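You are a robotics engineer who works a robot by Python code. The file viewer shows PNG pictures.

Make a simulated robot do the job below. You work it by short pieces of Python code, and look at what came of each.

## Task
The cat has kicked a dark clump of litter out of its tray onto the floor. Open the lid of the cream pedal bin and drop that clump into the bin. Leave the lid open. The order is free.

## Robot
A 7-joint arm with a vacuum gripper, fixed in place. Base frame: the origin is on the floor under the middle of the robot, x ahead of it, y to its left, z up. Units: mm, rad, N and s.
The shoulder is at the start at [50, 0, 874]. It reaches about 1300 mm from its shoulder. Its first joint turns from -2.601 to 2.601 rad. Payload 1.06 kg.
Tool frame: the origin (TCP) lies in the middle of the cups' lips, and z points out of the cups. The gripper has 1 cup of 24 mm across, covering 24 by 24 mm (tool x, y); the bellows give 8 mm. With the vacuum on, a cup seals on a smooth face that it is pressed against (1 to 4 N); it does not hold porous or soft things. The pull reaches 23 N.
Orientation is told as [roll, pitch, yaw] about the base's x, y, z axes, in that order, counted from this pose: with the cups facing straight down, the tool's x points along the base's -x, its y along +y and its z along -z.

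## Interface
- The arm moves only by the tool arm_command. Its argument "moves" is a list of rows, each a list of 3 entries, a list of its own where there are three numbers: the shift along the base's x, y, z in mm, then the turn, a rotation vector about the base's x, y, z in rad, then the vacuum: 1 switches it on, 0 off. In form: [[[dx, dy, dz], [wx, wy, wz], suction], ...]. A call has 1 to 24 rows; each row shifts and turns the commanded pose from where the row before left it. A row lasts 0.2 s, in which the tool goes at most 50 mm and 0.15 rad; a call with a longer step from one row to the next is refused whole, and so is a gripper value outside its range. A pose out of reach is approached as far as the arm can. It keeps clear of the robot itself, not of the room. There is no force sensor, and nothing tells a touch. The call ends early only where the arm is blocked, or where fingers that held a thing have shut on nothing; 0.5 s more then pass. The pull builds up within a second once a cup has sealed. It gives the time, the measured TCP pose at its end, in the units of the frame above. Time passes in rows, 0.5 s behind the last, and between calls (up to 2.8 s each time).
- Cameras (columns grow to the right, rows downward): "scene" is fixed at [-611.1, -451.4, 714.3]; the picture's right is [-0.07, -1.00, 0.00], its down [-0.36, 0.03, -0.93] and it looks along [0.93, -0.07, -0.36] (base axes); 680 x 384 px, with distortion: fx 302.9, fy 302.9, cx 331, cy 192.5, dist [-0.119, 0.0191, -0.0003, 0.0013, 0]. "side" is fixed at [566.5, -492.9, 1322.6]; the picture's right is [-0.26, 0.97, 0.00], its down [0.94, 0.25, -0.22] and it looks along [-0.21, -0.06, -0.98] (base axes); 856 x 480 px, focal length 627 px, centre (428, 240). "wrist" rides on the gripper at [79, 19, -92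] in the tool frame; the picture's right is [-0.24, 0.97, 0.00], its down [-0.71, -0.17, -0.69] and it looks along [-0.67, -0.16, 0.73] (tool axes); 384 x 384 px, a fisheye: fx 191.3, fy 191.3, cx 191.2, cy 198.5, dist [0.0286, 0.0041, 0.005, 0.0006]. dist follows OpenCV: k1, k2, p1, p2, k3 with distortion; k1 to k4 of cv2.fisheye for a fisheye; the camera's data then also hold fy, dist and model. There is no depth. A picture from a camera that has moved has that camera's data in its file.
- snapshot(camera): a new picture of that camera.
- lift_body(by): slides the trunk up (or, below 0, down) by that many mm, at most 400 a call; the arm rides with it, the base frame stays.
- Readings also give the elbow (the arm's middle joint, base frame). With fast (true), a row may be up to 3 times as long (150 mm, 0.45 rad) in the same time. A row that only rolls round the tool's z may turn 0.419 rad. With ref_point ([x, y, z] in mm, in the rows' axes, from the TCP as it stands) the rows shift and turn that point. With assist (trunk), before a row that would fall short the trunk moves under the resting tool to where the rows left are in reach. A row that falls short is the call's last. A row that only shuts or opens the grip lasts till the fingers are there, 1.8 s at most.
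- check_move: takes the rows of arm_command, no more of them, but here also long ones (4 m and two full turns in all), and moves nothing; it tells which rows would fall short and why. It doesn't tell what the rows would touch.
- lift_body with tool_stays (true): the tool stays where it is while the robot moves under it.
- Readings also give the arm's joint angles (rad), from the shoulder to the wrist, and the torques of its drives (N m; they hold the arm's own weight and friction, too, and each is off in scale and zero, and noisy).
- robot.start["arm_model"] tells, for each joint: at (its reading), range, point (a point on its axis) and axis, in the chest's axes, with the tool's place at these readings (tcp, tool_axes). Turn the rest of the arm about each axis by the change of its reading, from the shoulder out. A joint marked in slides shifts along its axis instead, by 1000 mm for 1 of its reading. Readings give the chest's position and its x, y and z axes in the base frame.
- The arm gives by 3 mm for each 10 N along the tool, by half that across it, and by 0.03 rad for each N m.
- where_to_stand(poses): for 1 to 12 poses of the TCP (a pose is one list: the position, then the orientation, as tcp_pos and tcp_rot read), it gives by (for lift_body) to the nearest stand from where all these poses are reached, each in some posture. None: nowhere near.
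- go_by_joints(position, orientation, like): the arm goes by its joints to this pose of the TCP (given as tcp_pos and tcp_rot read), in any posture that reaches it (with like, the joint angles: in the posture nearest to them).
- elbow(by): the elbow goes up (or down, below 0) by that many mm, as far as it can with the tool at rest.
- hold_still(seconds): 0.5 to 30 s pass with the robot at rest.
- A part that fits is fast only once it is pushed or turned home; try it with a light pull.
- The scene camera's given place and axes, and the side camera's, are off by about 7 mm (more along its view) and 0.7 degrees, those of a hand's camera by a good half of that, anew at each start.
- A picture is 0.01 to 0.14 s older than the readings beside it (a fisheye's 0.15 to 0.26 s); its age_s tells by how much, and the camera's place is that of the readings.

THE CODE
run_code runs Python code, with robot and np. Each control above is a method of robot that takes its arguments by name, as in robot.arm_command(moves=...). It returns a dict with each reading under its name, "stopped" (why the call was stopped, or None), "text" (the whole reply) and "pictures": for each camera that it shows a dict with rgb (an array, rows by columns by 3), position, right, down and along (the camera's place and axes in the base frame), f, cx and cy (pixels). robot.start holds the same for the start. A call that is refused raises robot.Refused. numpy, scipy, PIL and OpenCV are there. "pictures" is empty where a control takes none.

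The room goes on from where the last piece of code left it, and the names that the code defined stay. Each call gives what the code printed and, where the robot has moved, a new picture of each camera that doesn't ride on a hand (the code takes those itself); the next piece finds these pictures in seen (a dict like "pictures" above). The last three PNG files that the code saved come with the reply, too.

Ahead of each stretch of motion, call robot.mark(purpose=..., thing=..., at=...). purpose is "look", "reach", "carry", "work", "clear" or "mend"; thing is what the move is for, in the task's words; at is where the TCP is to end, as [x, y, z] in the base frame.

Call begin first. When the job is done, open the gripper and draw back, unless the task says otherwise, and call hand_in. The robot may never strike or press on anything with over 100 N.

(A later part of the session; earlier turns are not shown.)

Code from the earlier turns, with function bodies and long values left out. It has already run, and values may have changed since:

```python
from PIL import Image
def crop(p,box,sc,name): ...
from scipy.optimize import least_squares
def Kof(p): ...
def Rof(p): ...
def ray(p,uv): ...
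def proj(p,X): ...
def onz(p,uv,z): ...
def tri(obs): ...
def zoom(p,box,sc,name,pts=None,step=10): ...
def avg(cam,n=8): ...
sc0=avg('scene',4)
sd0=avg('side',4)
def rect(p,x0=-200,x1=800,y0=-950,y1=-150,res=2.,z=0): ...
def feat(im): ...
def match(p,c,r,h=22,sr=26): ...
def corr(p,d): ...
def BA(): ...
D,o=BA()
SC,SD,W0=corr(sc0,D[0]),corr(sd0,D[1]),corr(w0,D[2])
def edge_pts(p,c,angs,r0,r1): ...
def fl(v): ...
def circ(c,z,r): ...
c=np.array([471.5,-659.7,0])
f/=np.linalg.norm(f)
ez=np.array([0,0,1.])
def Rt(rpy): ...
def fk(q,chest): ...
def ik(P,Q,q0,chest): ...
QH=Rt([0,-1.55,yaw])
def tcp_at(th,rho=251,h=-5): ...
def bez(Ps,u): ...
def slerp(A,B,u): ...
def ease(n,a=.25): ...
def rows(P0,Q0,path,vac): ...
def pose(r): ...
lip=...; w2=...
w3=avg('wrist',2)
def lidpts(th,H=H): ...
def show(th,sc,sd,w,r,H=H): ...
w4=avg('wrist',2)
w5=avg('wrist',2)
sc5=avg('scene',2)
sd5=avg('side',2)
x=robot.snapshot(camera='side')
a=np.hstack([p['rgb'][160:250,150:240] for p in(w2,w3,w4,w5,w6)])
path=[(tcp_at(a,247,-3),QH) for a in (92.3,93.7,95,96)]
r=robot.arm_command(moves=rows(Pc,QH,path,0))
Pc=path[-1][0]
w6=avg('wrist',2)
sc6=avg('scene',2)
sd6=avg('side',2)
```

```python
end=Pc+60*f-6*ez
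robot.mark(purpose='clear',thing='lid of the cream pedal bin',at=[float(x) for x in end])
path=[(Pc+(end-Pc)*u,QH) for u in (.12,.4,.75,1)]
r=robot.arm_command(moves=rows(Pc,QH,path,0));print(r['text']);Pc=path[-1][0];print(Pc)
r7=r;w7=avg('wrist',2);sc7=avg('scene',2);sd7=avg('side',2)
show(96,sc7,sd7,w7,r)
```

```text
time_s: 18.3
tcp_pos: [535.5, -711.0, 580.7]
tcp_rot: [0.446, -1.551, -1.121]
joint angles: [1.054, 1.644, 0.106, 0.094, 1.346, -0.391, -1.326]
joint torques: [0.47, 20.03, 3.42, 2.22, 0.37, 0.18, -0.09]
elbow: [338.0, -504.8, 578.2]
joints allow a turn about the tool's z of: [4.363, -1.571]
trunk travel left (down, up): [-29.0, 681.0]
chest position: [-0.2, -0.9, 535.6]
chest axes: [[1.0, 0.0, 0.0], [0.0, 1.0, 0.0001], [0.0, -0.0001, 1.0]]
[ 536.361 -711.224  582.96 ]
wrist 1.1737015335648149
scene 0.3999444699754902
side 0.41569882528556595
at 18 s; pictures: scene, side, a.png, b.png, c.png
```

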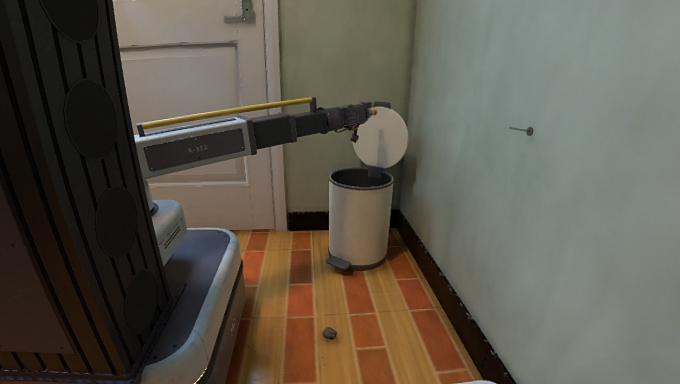

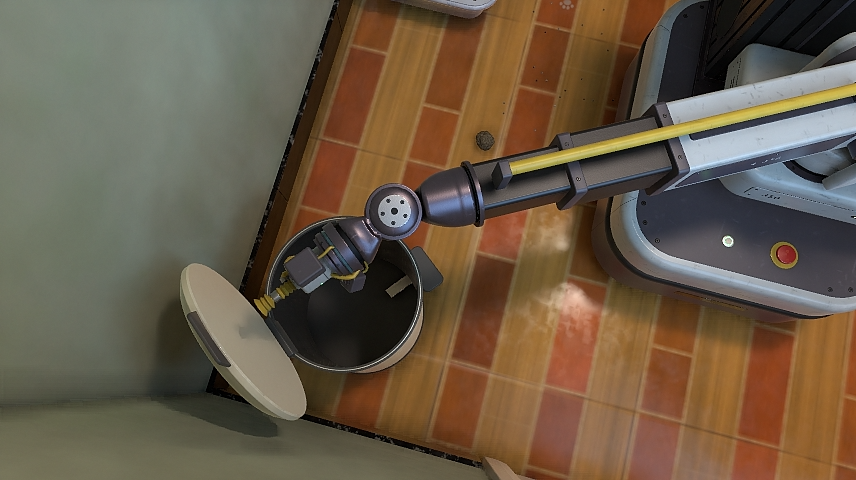

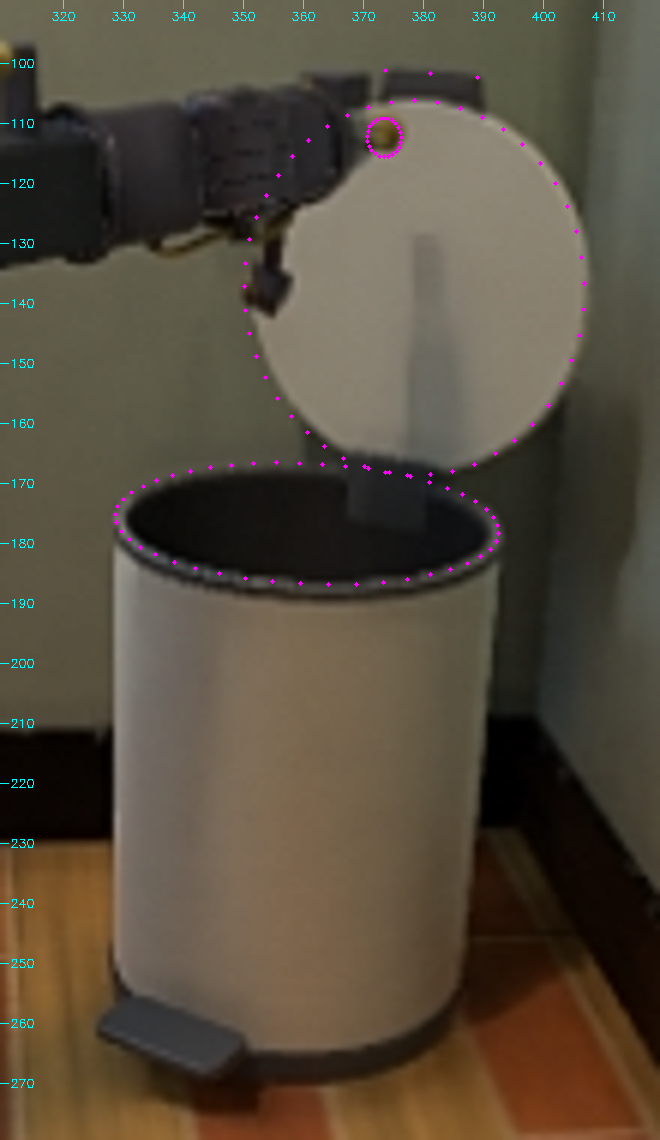

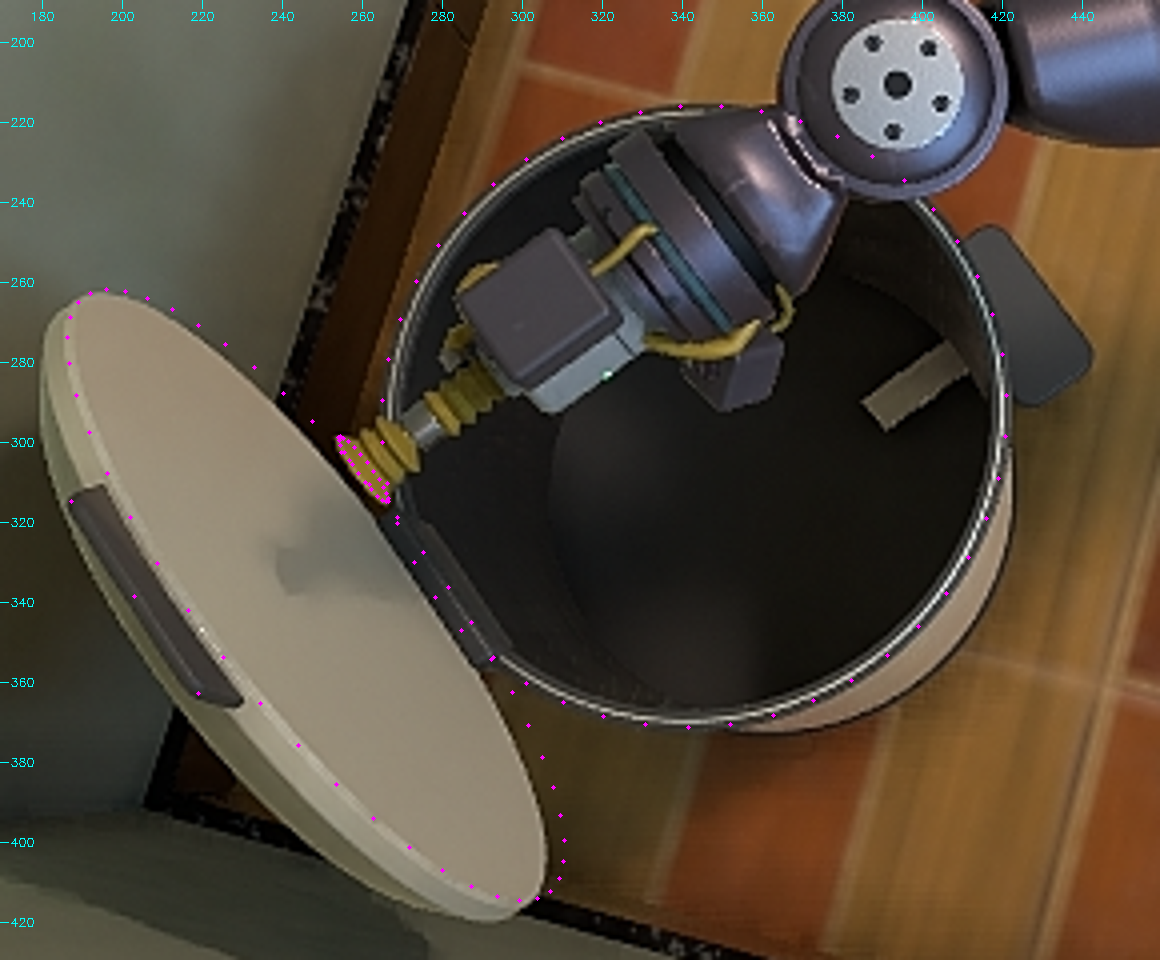

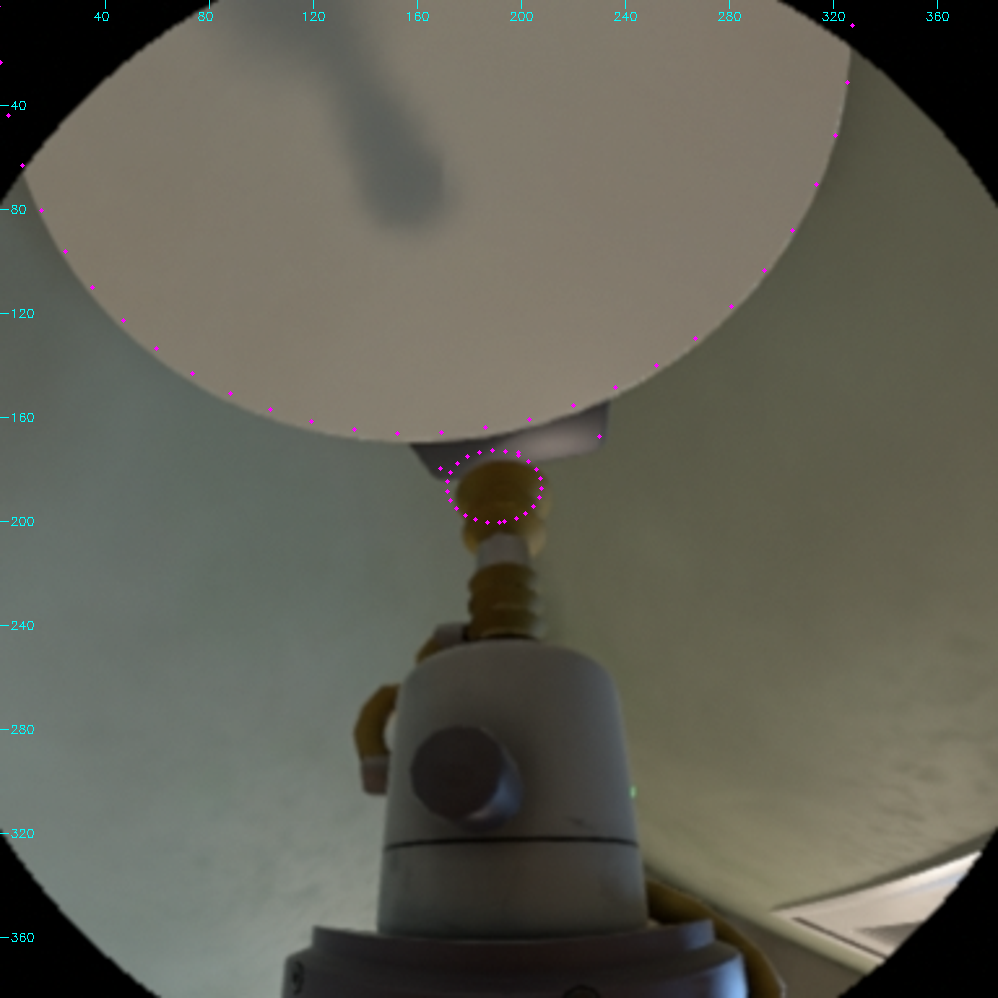

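```python
QD=Rt([0,0,-1.25]);hov=np.array([35,-508.,82])
path=[(bez([Pc,[330,-630,500],[35,-530,330],hov],u),slerp(QH,QD,min(1,u*1.25))) for u in ease(24,.2)]
q=np.array(r['joint angles']);chest=np.array(r['chest position'])
mv=rows(Pc,QH,path,0)
for (P,Q),m in zip(path,mv):
    q=ik(P,Q,q,chest);print(P.round(),q,round(np.linalg.norm((P-c)[:2])),round(np.linalg.norm(m[0])),round(np.linalg.norm(m[1]),3))
ck=robot.check_move(moves=rows(Pc,QH,path[1:]+[(np.array([35,-508.,12]),QD)],0))['text'];print(ck)
if 'would fall short' not in ck and max(np.linalg.norm(m[0]) for m in mv)<50:
    robot.mark(purpose='reach',thing='dark clump of litter',at=[float(x) for x in hov])
    r=robot.arm_command(moves=mv);print(r['text']);Pc=hov
    r8=r;w8=avg('wrist',6);sc8=avg('scene',2);sd8=avg('side',2)
    P,Q=pose(r);pts=np.vstack([lip(P,Q),[35,-508,11]])
    zoom(sc8,(300,290,360,350),14,'a.png',proj(corr(sc8,D[0]),pts))
    zoom(w8,(150,120,235,215),11,'b.png',proj(corr(w8,D[2]),pts))
    zoom(w8,(0,0,384,384),2.6,'c.png',step=40)
```

```text
[ 533. -710.  582.] [ 1.057  1.647  0.105  0.093  1.304 -0.397 -1.292] 79 4 0.011
[ 523. -706.  577.] [ 1.065  1.651  0.101  0.089  1.221 -0.407 -1.205] 69 12 0.033
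[ 506. -699.  570.] [ 1.078  1.657  0.094  0.082  1.093 -0.429 -1.071] 52 20 0.055
[ 481. -690.  559.] [ 1.099  1.664  0.084  0.072  0.94  -0.472 -0.913] 31 29 0.077
[ 448. -677.  544.] [ 1.128  1.672  0.073  0.061  0.788 -0.54  -0.756] 29 38 0.1
[ 413. -664.  527.] [ 1.162  1.677  0.062  0.05   0.67  -0.623 -0.636] 58 41 0.106
[ 378. -651.  508.] [ 1.199  1.679  0.052  0.04   0.582 -0.711 -0.552] 94 42 0.106
[ 343. -638.  488.] [ 1.237  1.676  0.043  0.031  0.515 -0.799 -0.493] 131 43 0.106
[ 308. -625.  467.] [ 1.277  1.668  0.036  0.024  0.459 -0.884 -0.453] 168 43 0.106
[ 273. -612.  444.] [ 1.317  1.655  0.03   0.018  0.409 -0.965 -0.424] 204 43 0.106
[ 240. -599.  420.] [ 1.357  1.635  0.025  0.013  0.362 -1.039 -0.405] 239 43 0.106
[ 208. -587.  394.] [ 1.395  1.609  0.022  0.01   0.314 -1.106 -0.39 ] 273 43 0.106
[ 178. -576.  368.] [ 1.43   1.576  0.021  0.009  0.265 -1.164 -0.379] 305 42 0.106
[ 150. -565.  339.] [ 1.462  1.537  0.021  0.009  0.213 -1.214 -0.367] 335 41 0.106
[ 124. -554.  310.] [ 1.489  1.492  0.023  0.011  0.158 -1.257 -0.353] 363 41 0.106
[ 101. -545.  279.] [ 1.512  1.442  0.027  0.015  0.102 -1.292 -0.335] 388 40 0.106
[  81. -536.  247.] [ 1.529  1.388  0.032  0.02   0.044 -1.324 -0.311] 410 39 0.106
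[  64. -528.  213.] [ 1.545  1.33   0.037  0.025 -0.    -1.33  -0.294] 429 38 0.081
[  50. -521.  179.] [ 1.57   1.265  0.039  0.027 -0.    -1.265 -0.32 ] 443 38 0.0
[  41. -515.  145.] [ 1.587  1.204  0.042  0.03  -0.    -1.204 -0.337] 454 35 0.0
[  37. -512.  118.] [ 1.596  1.156  0.045  0.033 -0.    -1.156 -0.346] 459 28 0.0
[  35. -510.   98.] [ 1.599  1.123  0.048  0.036 -0.    -1.123 -0.349] 461 20 0.0
[  35. -508.   86.] [ 1.6    1.103  0.05   0.038 -0.    -1.103 -0.35 ] 462 12 0.0
[  35. -508.   82.] [ 1.6    1.096  0.051  0.039 -0.    -1.096 -0.35 ] 462 4 0.0
every row is in reach
time_s: 23.5
tcp_pos: [35.2, -508.1, 81.9]
tcp_rot: [0.005, -0.002, -1.256]
joint angles: [1.6, 1.096, 0.051, 0.04, 0.005, -1.094, -0.346]
joint torques: [0.33, 14.43, -14.89, -11.75, 0.1, 0.05, 0.0]
elbow: [38.7, -414.5, 320.0]
joints allow a turn about the tool's z of: [3.316, -2.618]
trunk travel left (down, up): [-29.0, 681.0]
chest position: [-0.2, -0.8, 535.6]
chest axes: [[1.0, 0.0, 0.0], [0.0, 1.0, 0.0001], [0.0, -0.0001, 1.0]]
wrist 2.180267363293924
scene 0.39892386642156863
side 0.41666707230010386
at 24 s; pictures: scene, side, a.png, b.png, c.png
```

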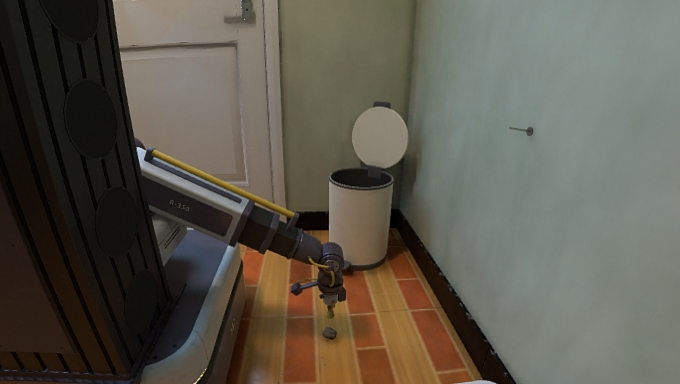

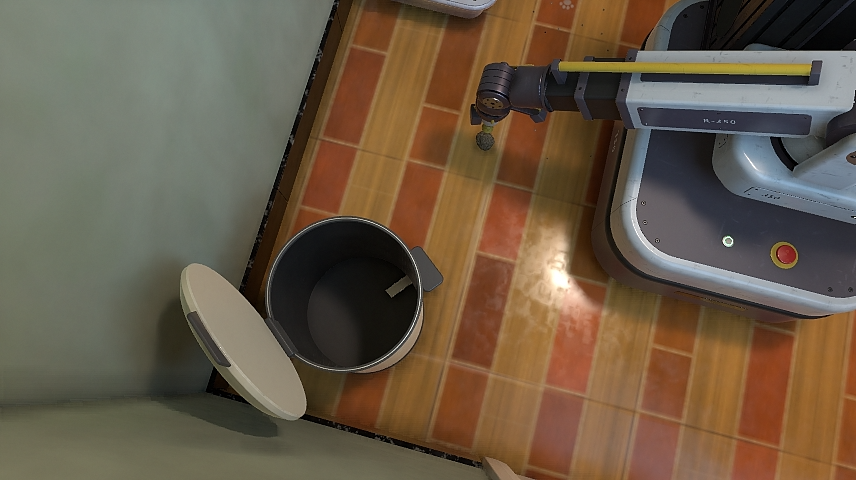

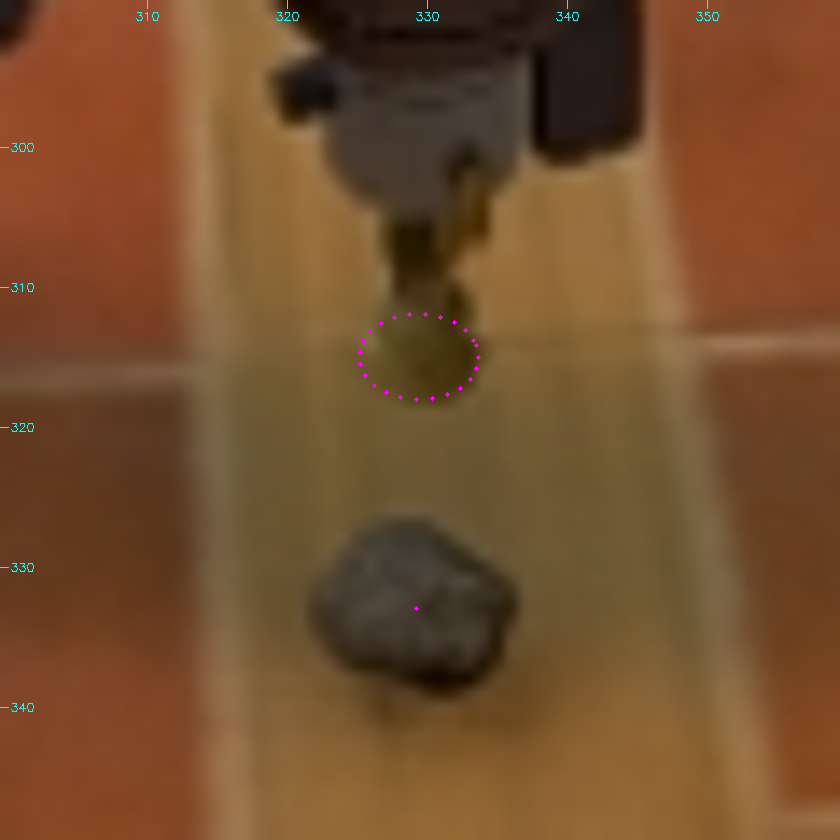

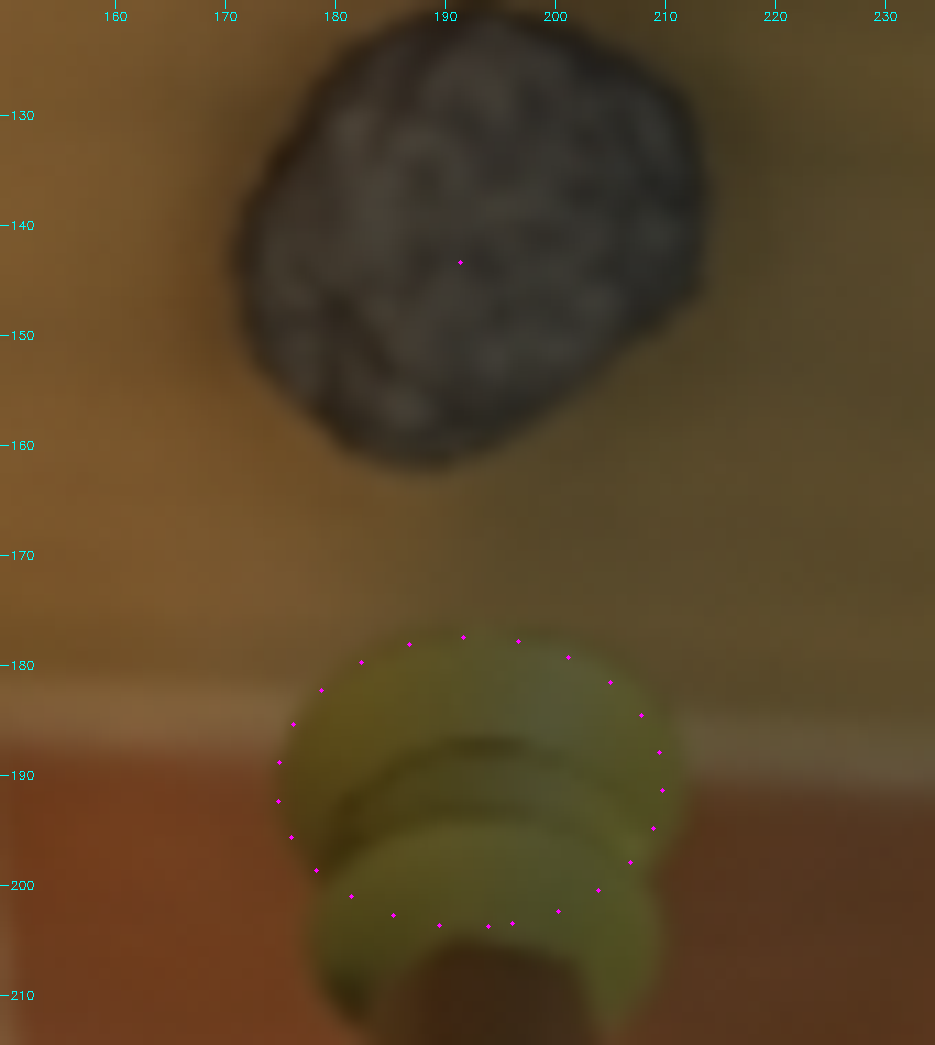

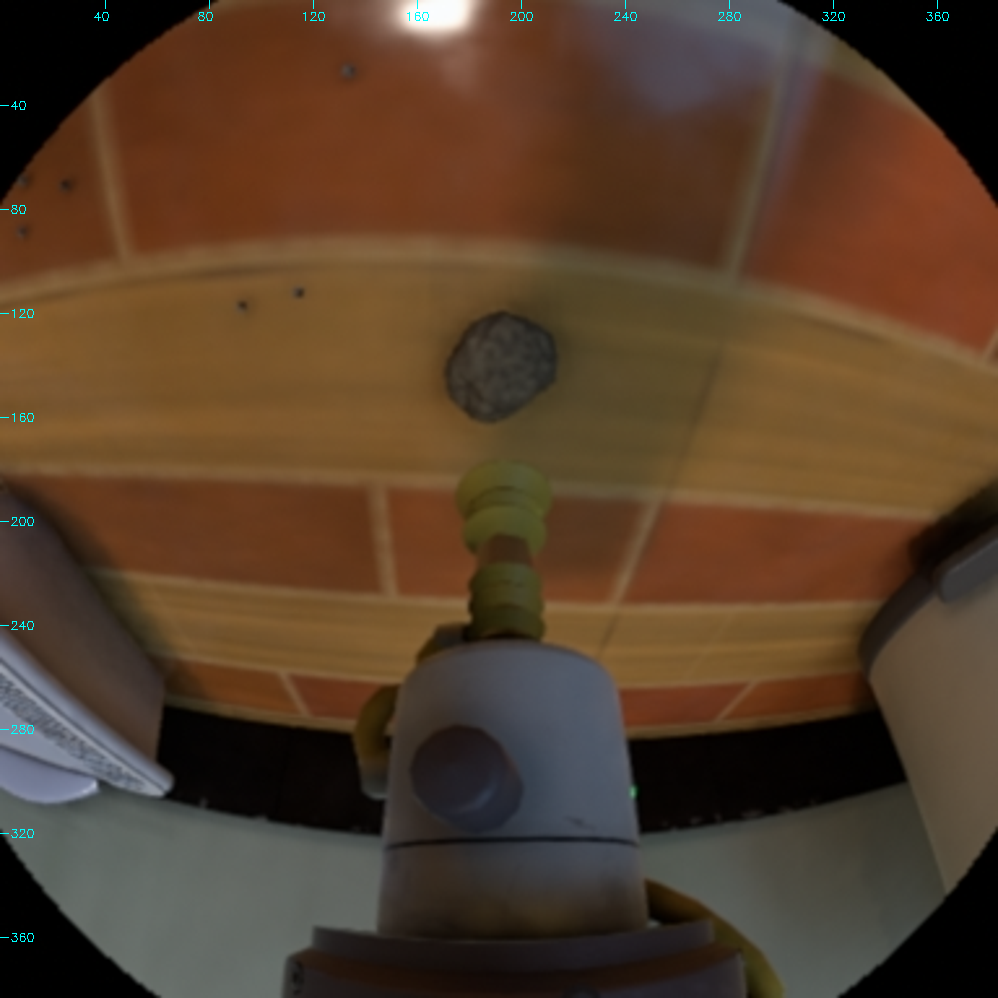

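```python
from scipy.ndimage import map_coordinates
def outline(p,cc,r0,r1):
    im=p['rgb'][...,0].astype(np.float32);out=[]
    for a in np.radians(np.arange(0,360,12)):
        rr=np.arange(r0,r1,.1);u=cc[0]+rr*np.cos(a);v=cc[1]+rr*np.sin(a)
        g=np.gradient(map_coordinates(im,[v,u],order=3));i=np.argmax(g);out.append((u[i],v[i]))
    return np.array(out)
def wfix(w,r):
    W=corr(w,D[2]);P,Q=pose(r);d=ray(W,(193.3,191.5));v=P-W['position'];W['position']=W['position']+v-d*(v@d);return W
W8=wfix(w8,r8)
O=[(SC,outline(sc0,(329.1,332.9),3,10)),(SD,outline(sd0,(484.5,140.1),7.5,13)),(W8,outline(w8,(192,141),16,27))]
def fe(v):
    A=np.array([[v[3],v[6],v[7]],[v[6],v[4],v[8]],[v[7],v[8],v[5]]]);Ai=np.linalg.inv(A);res=[]
    for p,e in O:
        d=ray(p,e)@Ai;o=(p['position']-v[:3])@Ai;d/=np.linalg.norm(d,axis=1)[:,None]
        res+=list((np.linalg.norm(np.cross(d,o),axis=1)-1)*19)
    res+=[.5*(v[2]-np.linalg.norm(A[2]))]
    return res
o=least_squares(fe,[35,-508,11,20,20,12,0,0,0]);print(o.x,np.std(o.fun))
print(tri([(p,(e.max(0)+e.min(0))/2) for p,e in O]))
pp=dict(w8);pp['rgb']=np.clip((w8['rgb']-15.)*2.8,0,255).astype(np.uint8)
zoom(pp,(162,111,222,171),14,'a.png',O[2][1])
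```

```text
[  35.317 -507.438   10.224   20.929   21.678   12.833    1.241   -0.957
    0.232] 1.27555357702808
(array([  35.77 , -507.726,    8.997]), [array([0.1, 0.3]), array([0.6, 0.2]), array([0.5, 1.5])])
at 24 s; pictures: a.png
```

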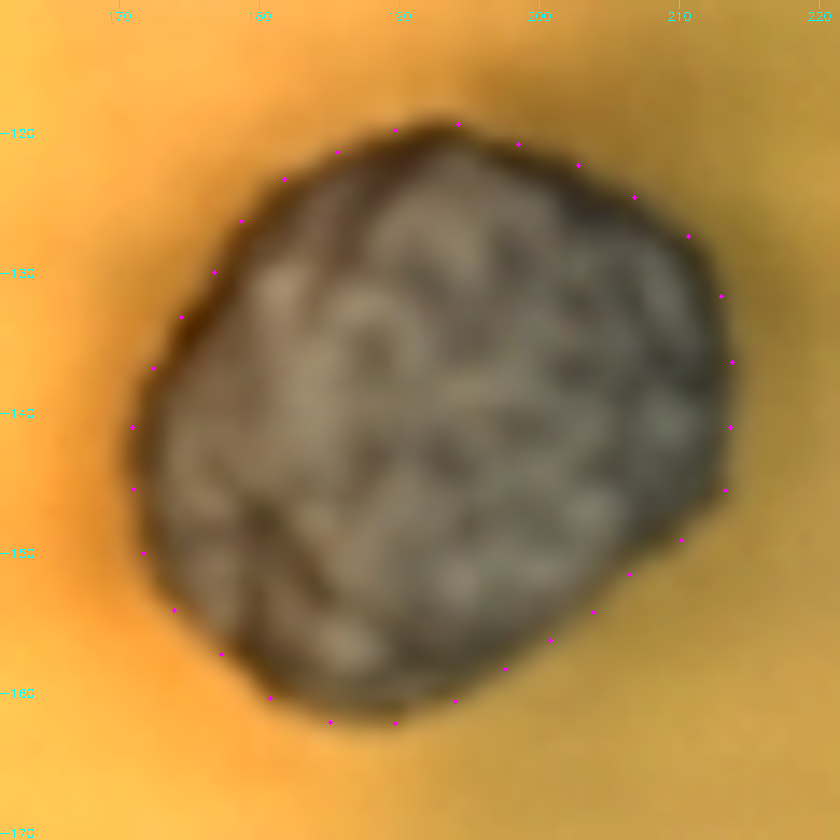

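```python
g=np.array([35.5,-507.3,18.0])
robot.mark(purpose='reach',thing='dark clump of litter',at=[float(x) for x in g])
zs=(74,60,45,34,27,23,20,18,18,18)
path=[(np.array([g[0],g[1],z]),QD) for z in zs]
r=robot.arm_command(moves=rows(Pc,QD,path,[0,0,0,1,1,1,1,1,1,1]));print(r['text']);Pc=path[-1][0]
r9=r;w9=avg('wrist',3);sc9=avg('scene',2);sd9=avg('side',2)
P,Q=pose(r);pts=lip(P,Q)
zoom(sc9,(300,290,360,350),14,'a.png',proj(corr(sc9,D[0]),pts))
zoom(w9,(145,135,240,255),9,'b.png')
```

```text
time_s: 25.6
tcp_pos: [35.9, -504.8, 21.6]
tcp_rot: [0.002, -0.007, -1.258]
joint angles: [1.6, 1.005, 0.065, 0.054, 0.005, -1.0, -0.347]
joint torques: [-0.9, -2.13, 0.15, 5.37, 0.35, -0.13, 0.05]
elbow: [37.8, -421.2, 267.0]
joints allow a turn about the tool's z of: [3.316, -2.618]
trunk travel left (down, up): [-29.0, 681.0]
chest position: [-0.2, -0.5, 535.7]
chest axes: [[1.0, 0.0, 0.0001], [0.0, 1.0, -0.0006], [-0.0001, 0.0006, 1.0]]
wrist 1.095259256057665
scene 0.3982466554330065
side 0.4170552634994808
at 26 s; pictures: scene, side, a.png, b.png
```

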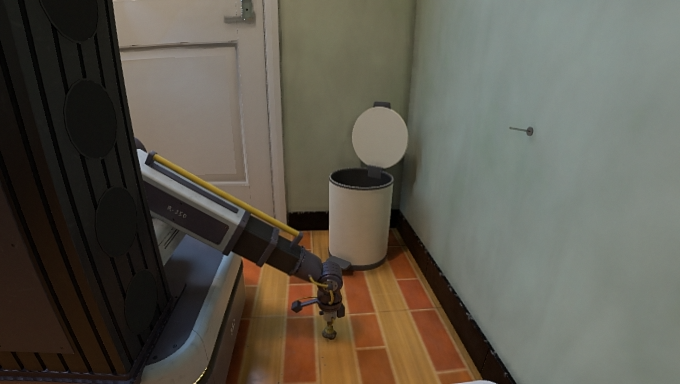

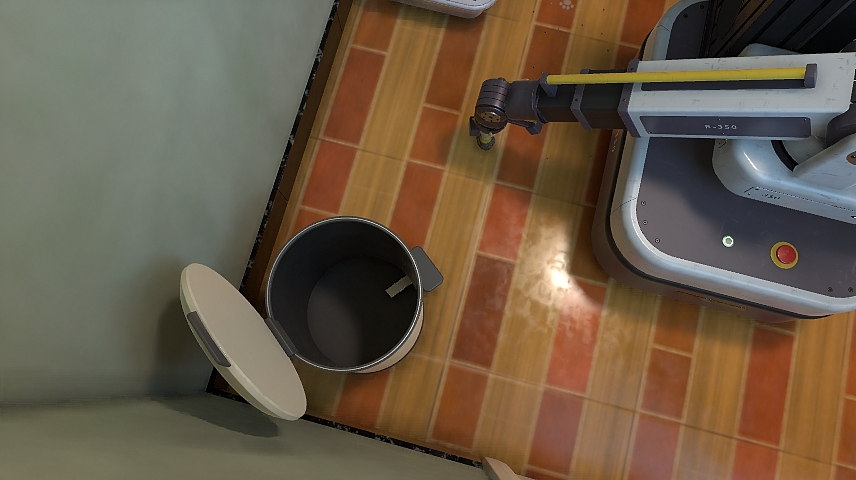

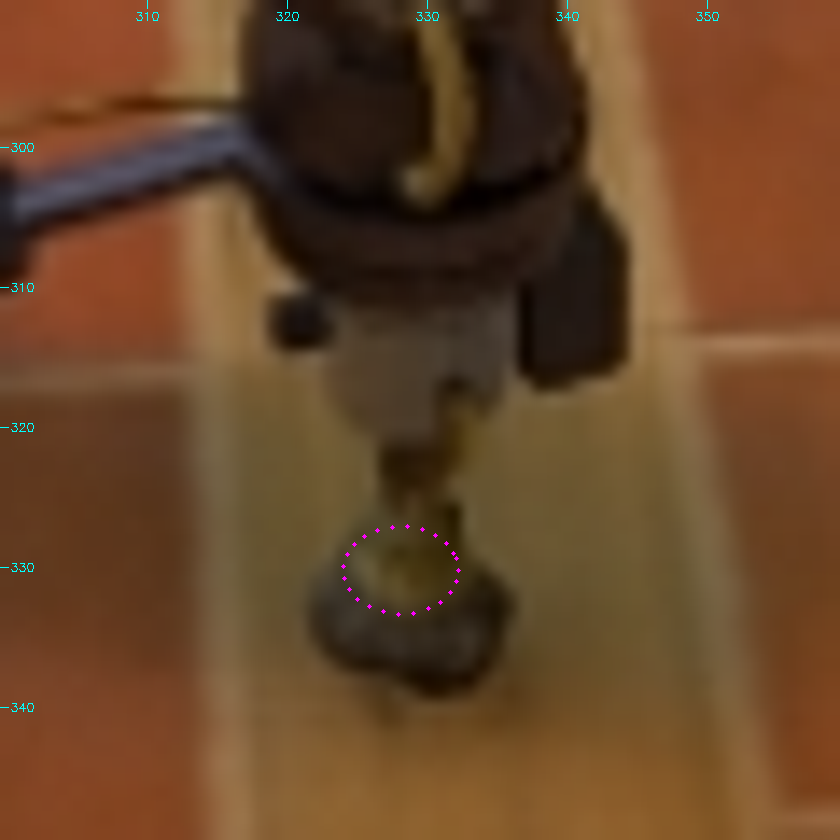

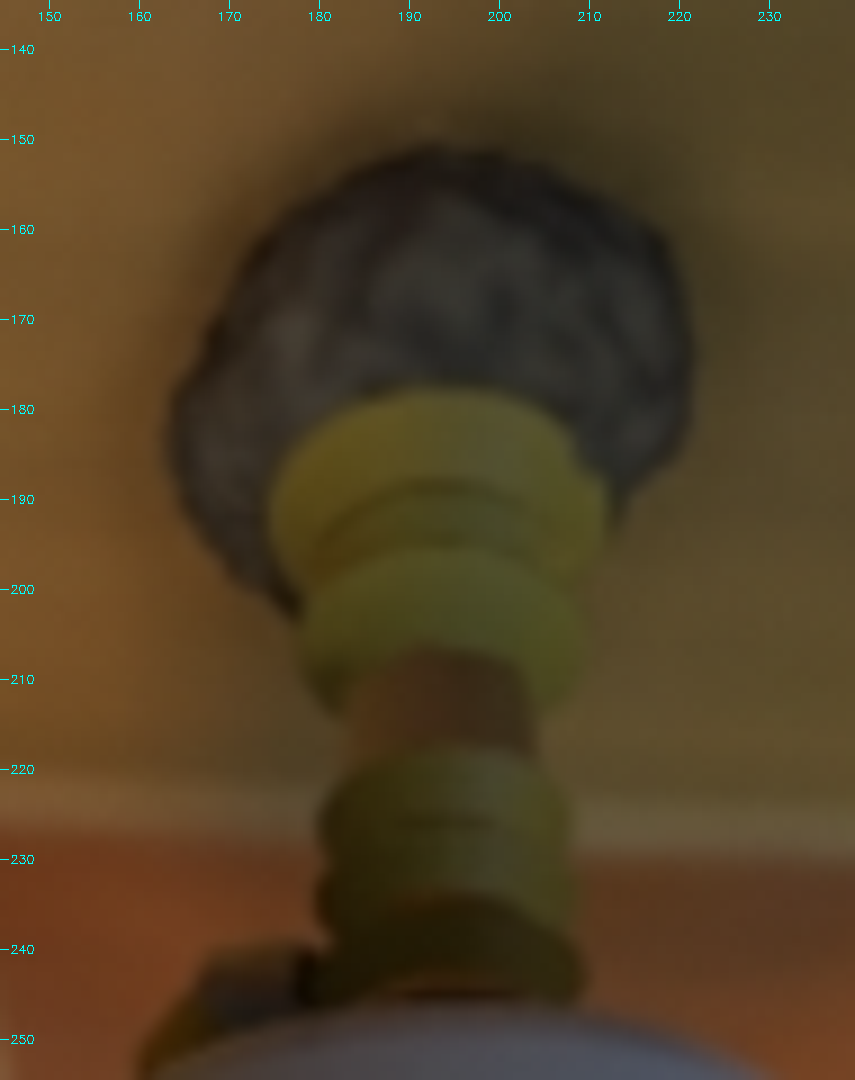

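```python
up=np.array([37,-509,80.])
robot.mark(purpose='carry',thing='dark clump of litter',at=[float(x) for x in up])
path=[(Pc+(up-Pc)*u,QD) for u in (.05,.14,.3,.55,.82,1)]
r=robot.arm_command(moves=rows(Pc,QD,path,1));print(r['text']);Pc=path[-1][0]
r10=r;w10=avg('wrist',3);sc10=avg('scene',2);sd10=avg('side',2)
P,Q=pose(r);pts=lip(P,Q)
zoom(sc10,(300,290,360,350),14,'a.png',proj(corr(sc10,D[0]),pts))
zoom(w10,(135,105,250,255),7,'b.png')
```

```text
time_s: 27.2
tcp_pos: [37.2, -508.6, 80.0]
tcp_rot: [0.003, -0.002, -1.257]
joint angles: [1.597, 1.094, 0.051, 0.04, 0.005, -1.093, -0.342]
joint torques: [-0.1, 4.59, -7.08, -2.89, 0.22, -0.24, -0.04]
elbow: [42.0, -419.0, 319.4]
joints allow a turn about the tool's z of: [3.316, -2.618]
trunk travel left (down, up): [-29.0, 681.0]
chest position: [-0.2, -0.8, 535.6]
chest axes: [[1.0, 0.0, 0.0], [0.0, 1.0, 0.0], [0.0, 0.0, 1.0]]
wrist 2.290060239851318
scene 0.39910832822712417
side 0.4165831061786085
at 27 s; pictures: scene, side, a.png, b.png
```

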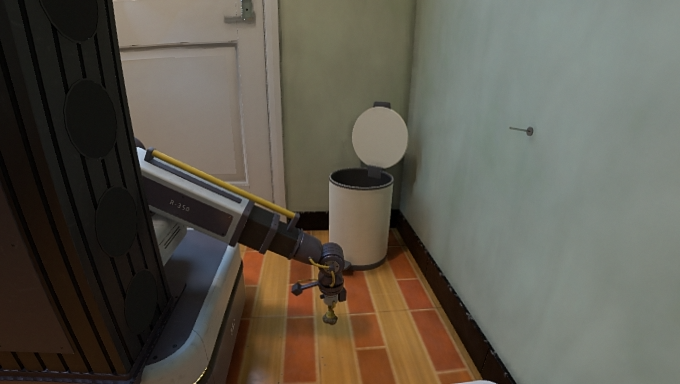

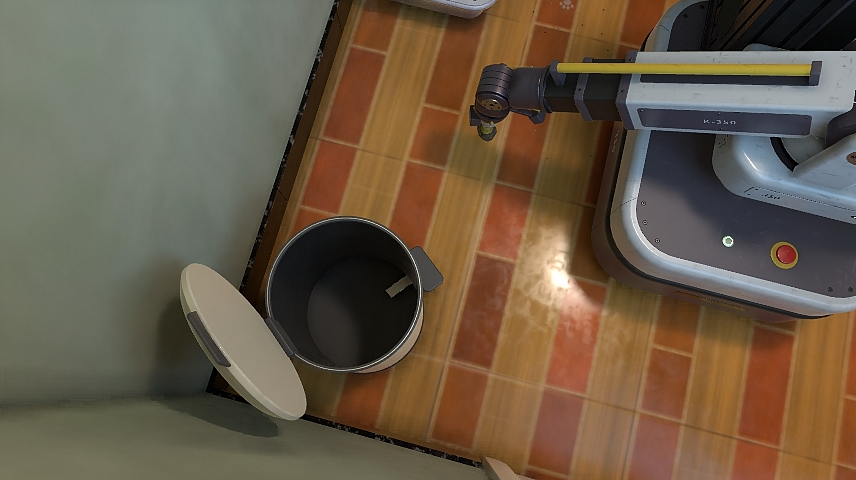

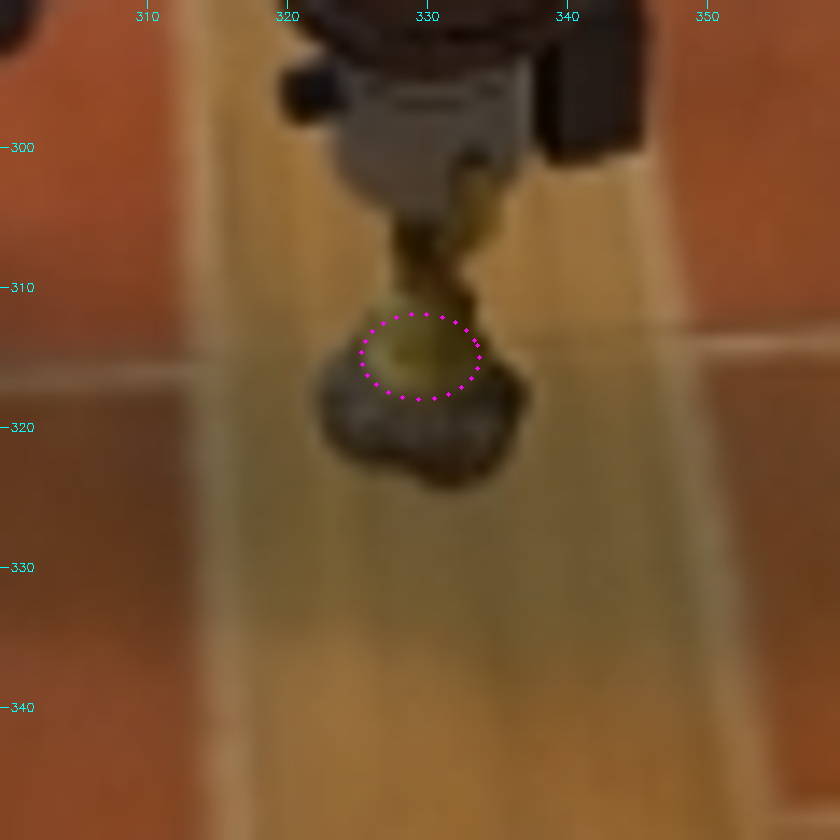

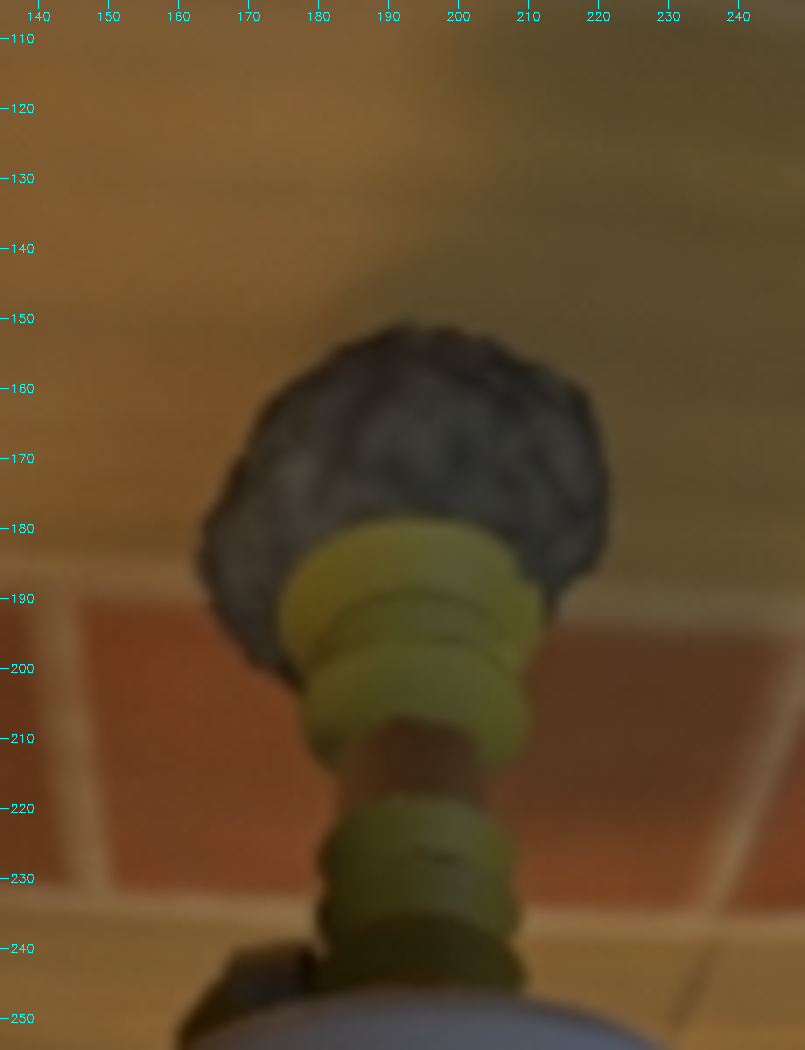

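```python
drop=c+12*f+318*ez
B=[Pc,[70,-525,430],[drop[0]-25,drop[1]+8,610],drop]
us=np.linspace(0,1,400);Cv=np.array([bez(B,u) for u in us]);S=np.r_[0,np.cumsum(np.linalg.norm(np.diff(Cv,axis=0),axis=1))]
path=[(bez(B,np.interp(e*S[-1],S,us)),QD) for e in ease(24,.22)]
mv=rows(Pc,QD,path,1)
for (P,Q),m in zip(path,mv): print(P.round(),round(np.linalg.norm((P-c)[:2])),round(np.linalg.norm(m[0])))
rr=np.linalg.norm((Cv-c)[:,:2],axis=1);clr=np.hypot(rr-120,Cv[:,2]-11-350).min();print('clear',clr)
ck=robot.check_move(moves=mv)['text'];print(ck)
if 'would fall short' not in ck and clr>60:
    robot.mark(purpose='carry',thing='dark clump of litter',at=[float(x) for x in drop])
    r=robot.arm_command(moves=mv);print(r['text']);Pc=drop
    w11=avg('wrist',2);zoom(w11,(0,0,384,384),2.6,'c.png',step=40)
```

```text
[  37. -509.   84.] 459 4
[  39. -510.   95.] 458 11
[  41. -511.  114.] 455 19
[  46. -513.  140.] 450 27
[  54. -516.  173.] 441 34
[  67. -521.  212.] 428 40
[  82. -526.  248.] 412 40
[ 101. -532.  284.] 392 40
[ 122. -540.  318.] 370 40
[ 145. -548.  349.] 345 40
[ 172. -557.  378.] 317 40
[ 200. -566.  405.] 287 40
[ 232. -577.  428.] 254 40
[ 266. -588.  446.] 218 40
[ 302. -600.  459.] 180 40
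[ 340. -612.  464.] 140 40
[ 378. -625.  458.] 100 40
[ 411. -636.  439.] 65 40
[ 436. -644.  409.] 38 40
[ 450. -648.  378.] 24 34
[ 457. -651.  352.] 17 27
[ 460. -652.  333.] 14 19
[ 462. -652.  322.] 12 11
[ 462. -652.  318.] 12 4
clear 94.4045884720405
every row is in reach
time_s: 32.4
tcp_pos: [462.6, -652.0, 317.1]
tcp_rot: [0.003, -0.002, -1.257]
joint angles: [1.007, 1.538, 0.15, 0.141, 0.003, -1.534, 0.25]
joint torques: [-1.1, 7.25, -0.17, -0.5, 0.32, -0.03, 0.0]
elbow: [413.0, -567.3, 514.8]
joints allow a turn about the tool's z of: [2.618, -3.142]
trunk travel left (down, up): [-29.0, 681.0]
chest position: [-0.2, -0.8, 535.6]
chest axes: [[1.0, 0.0, 0.0], [0.0, 1.0, 0.0], [0.0, 0.0, 1.0]]
wrist 0.420135498046875
at 32 s; pictures: scene, side, c.png
```

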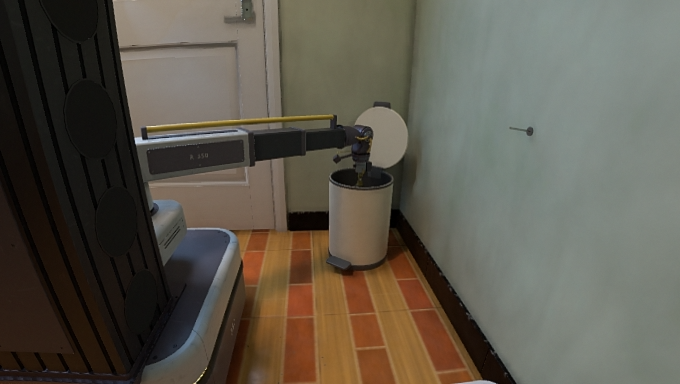

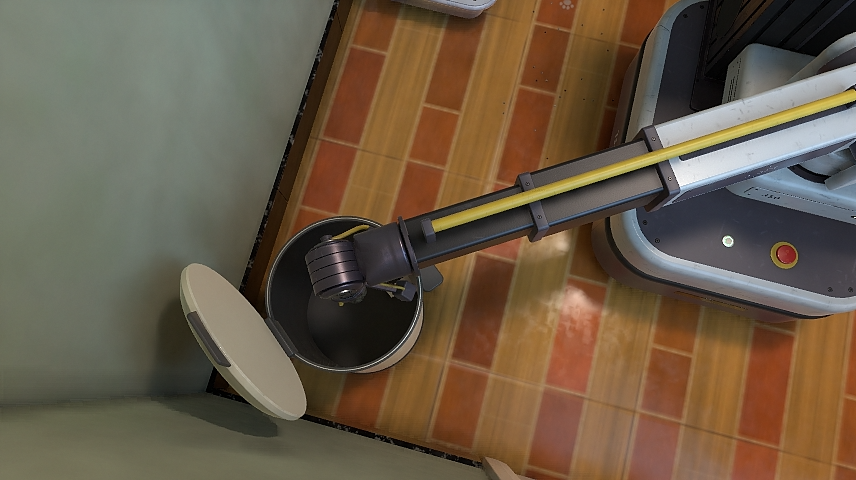

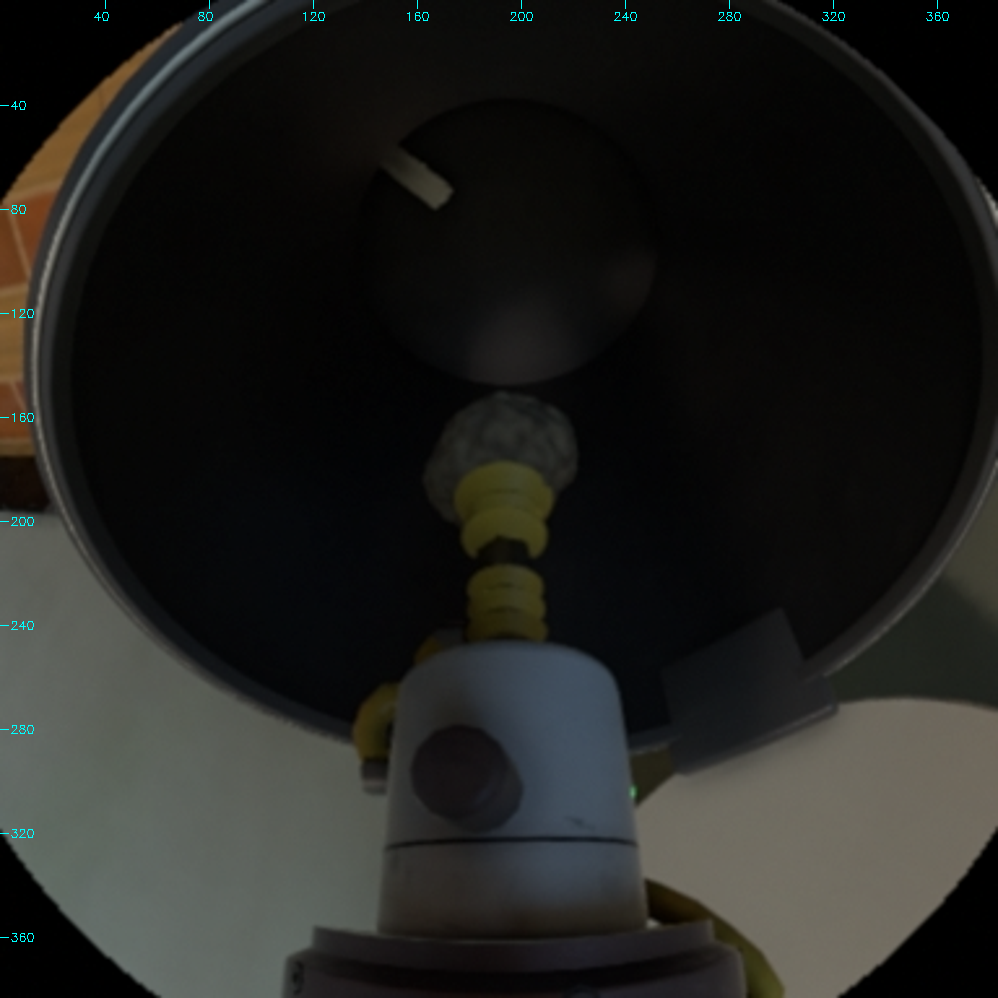

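```python
end=np.array([270.,-570,480])
robot.mark(purpose='clear',thing='dark clump of litter',at=[float(x) for x in end])
r=robot.arm_command(moves=[[[0,0,0],[0,0,0],0]]*3);print(r['text'])
w12=avg('wrist',2);pp=dict(w12);pp['rgb']=np.clip(w12['rgb']*2.5,0,255).astype(np.uint8);zoom(pp,(0,0,384,384),2.6,'a.png',step=40)
b0=w11['rgb'][157:174,180:210].mean();b1=w12['rgb'][157:174,180:210].mean();print(b0,b1)
if b1<.55*b0:
    path=[(bez([Pc,Pc+[-5,3,150],end],u),QD) for u in ease(11,.3)]
    r=robot.arm_command(moves=rows(Pc,QD,path,0));print(r['text']);Pc=end
    sd12=avg('side',2);sc12=avg('scene',2)
    pts=np.vstack([lidpts(96),circ(c,349,122)])
    zoom(sd12,(170,190,460,430),4,'b.png',proj(corr(sd12,D[1]),pts),step=20)
    zoom(sc12,(310,90,420,280),5,'c.png',proj(corr(sc12,D[0]),pts))
```

```text
time_s: 33.6
tcp_pos: [462.6, -652.0, 317.0]
tcp_rot: [0.003, -0.002, -1.257]
joint angles: [1.007, 1.538, 0.15, 0.141, 0.003, -1.534, 0.25]
joint torques: [0.35, 22.62, -0.21, -0.13, 0.07, -0.09, 0.02]
elbow: [413.0, -567.3, 514.8]
joints allow a turn about the tool's z of: [2.618, -3.142]
trunk travel left (down, up): [-29.0, 681.0]
chest position: [-0.2, -0.8, 535.6]
chest axes: [[1.0, 0.0, 0.0], [0.0, 1.0, 0.0001], [0.0, -0.0001, 1.0]]
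wrist 1.2005976924189814
33.42418300653595 8.11437908496732
time_s: 36.2
tcp_pos: [270.1, -569.5, 479.6]
tcp_rot: [0.005, -0.002, -1.257]
joint angles: [1.204, 1.792, 0.077, 0.068, 0.003, -1.787, 0.054]
joint torques: [0.0, 17.2, 9.42, 6.61, -0.07, -0.06, -0.02]
elbow: [233.8, -479.7, 649.8]
joints allow a turn about the tool's z of: [2.967, -2.967]
trunk travel left (down, up): [-29.0, 681.0]
chest position: [-0.2, -0.8, 535.6]
chest axes: [[1.0, 0.0, 0.0], [0.0, 1.0, 0.0], [0.0, 0.0, 1.0]]
side 0.41734691394080997
scene 0.39871259701797385
at 36 s; pictures: scene, side, a.png, b.png, c.png
```

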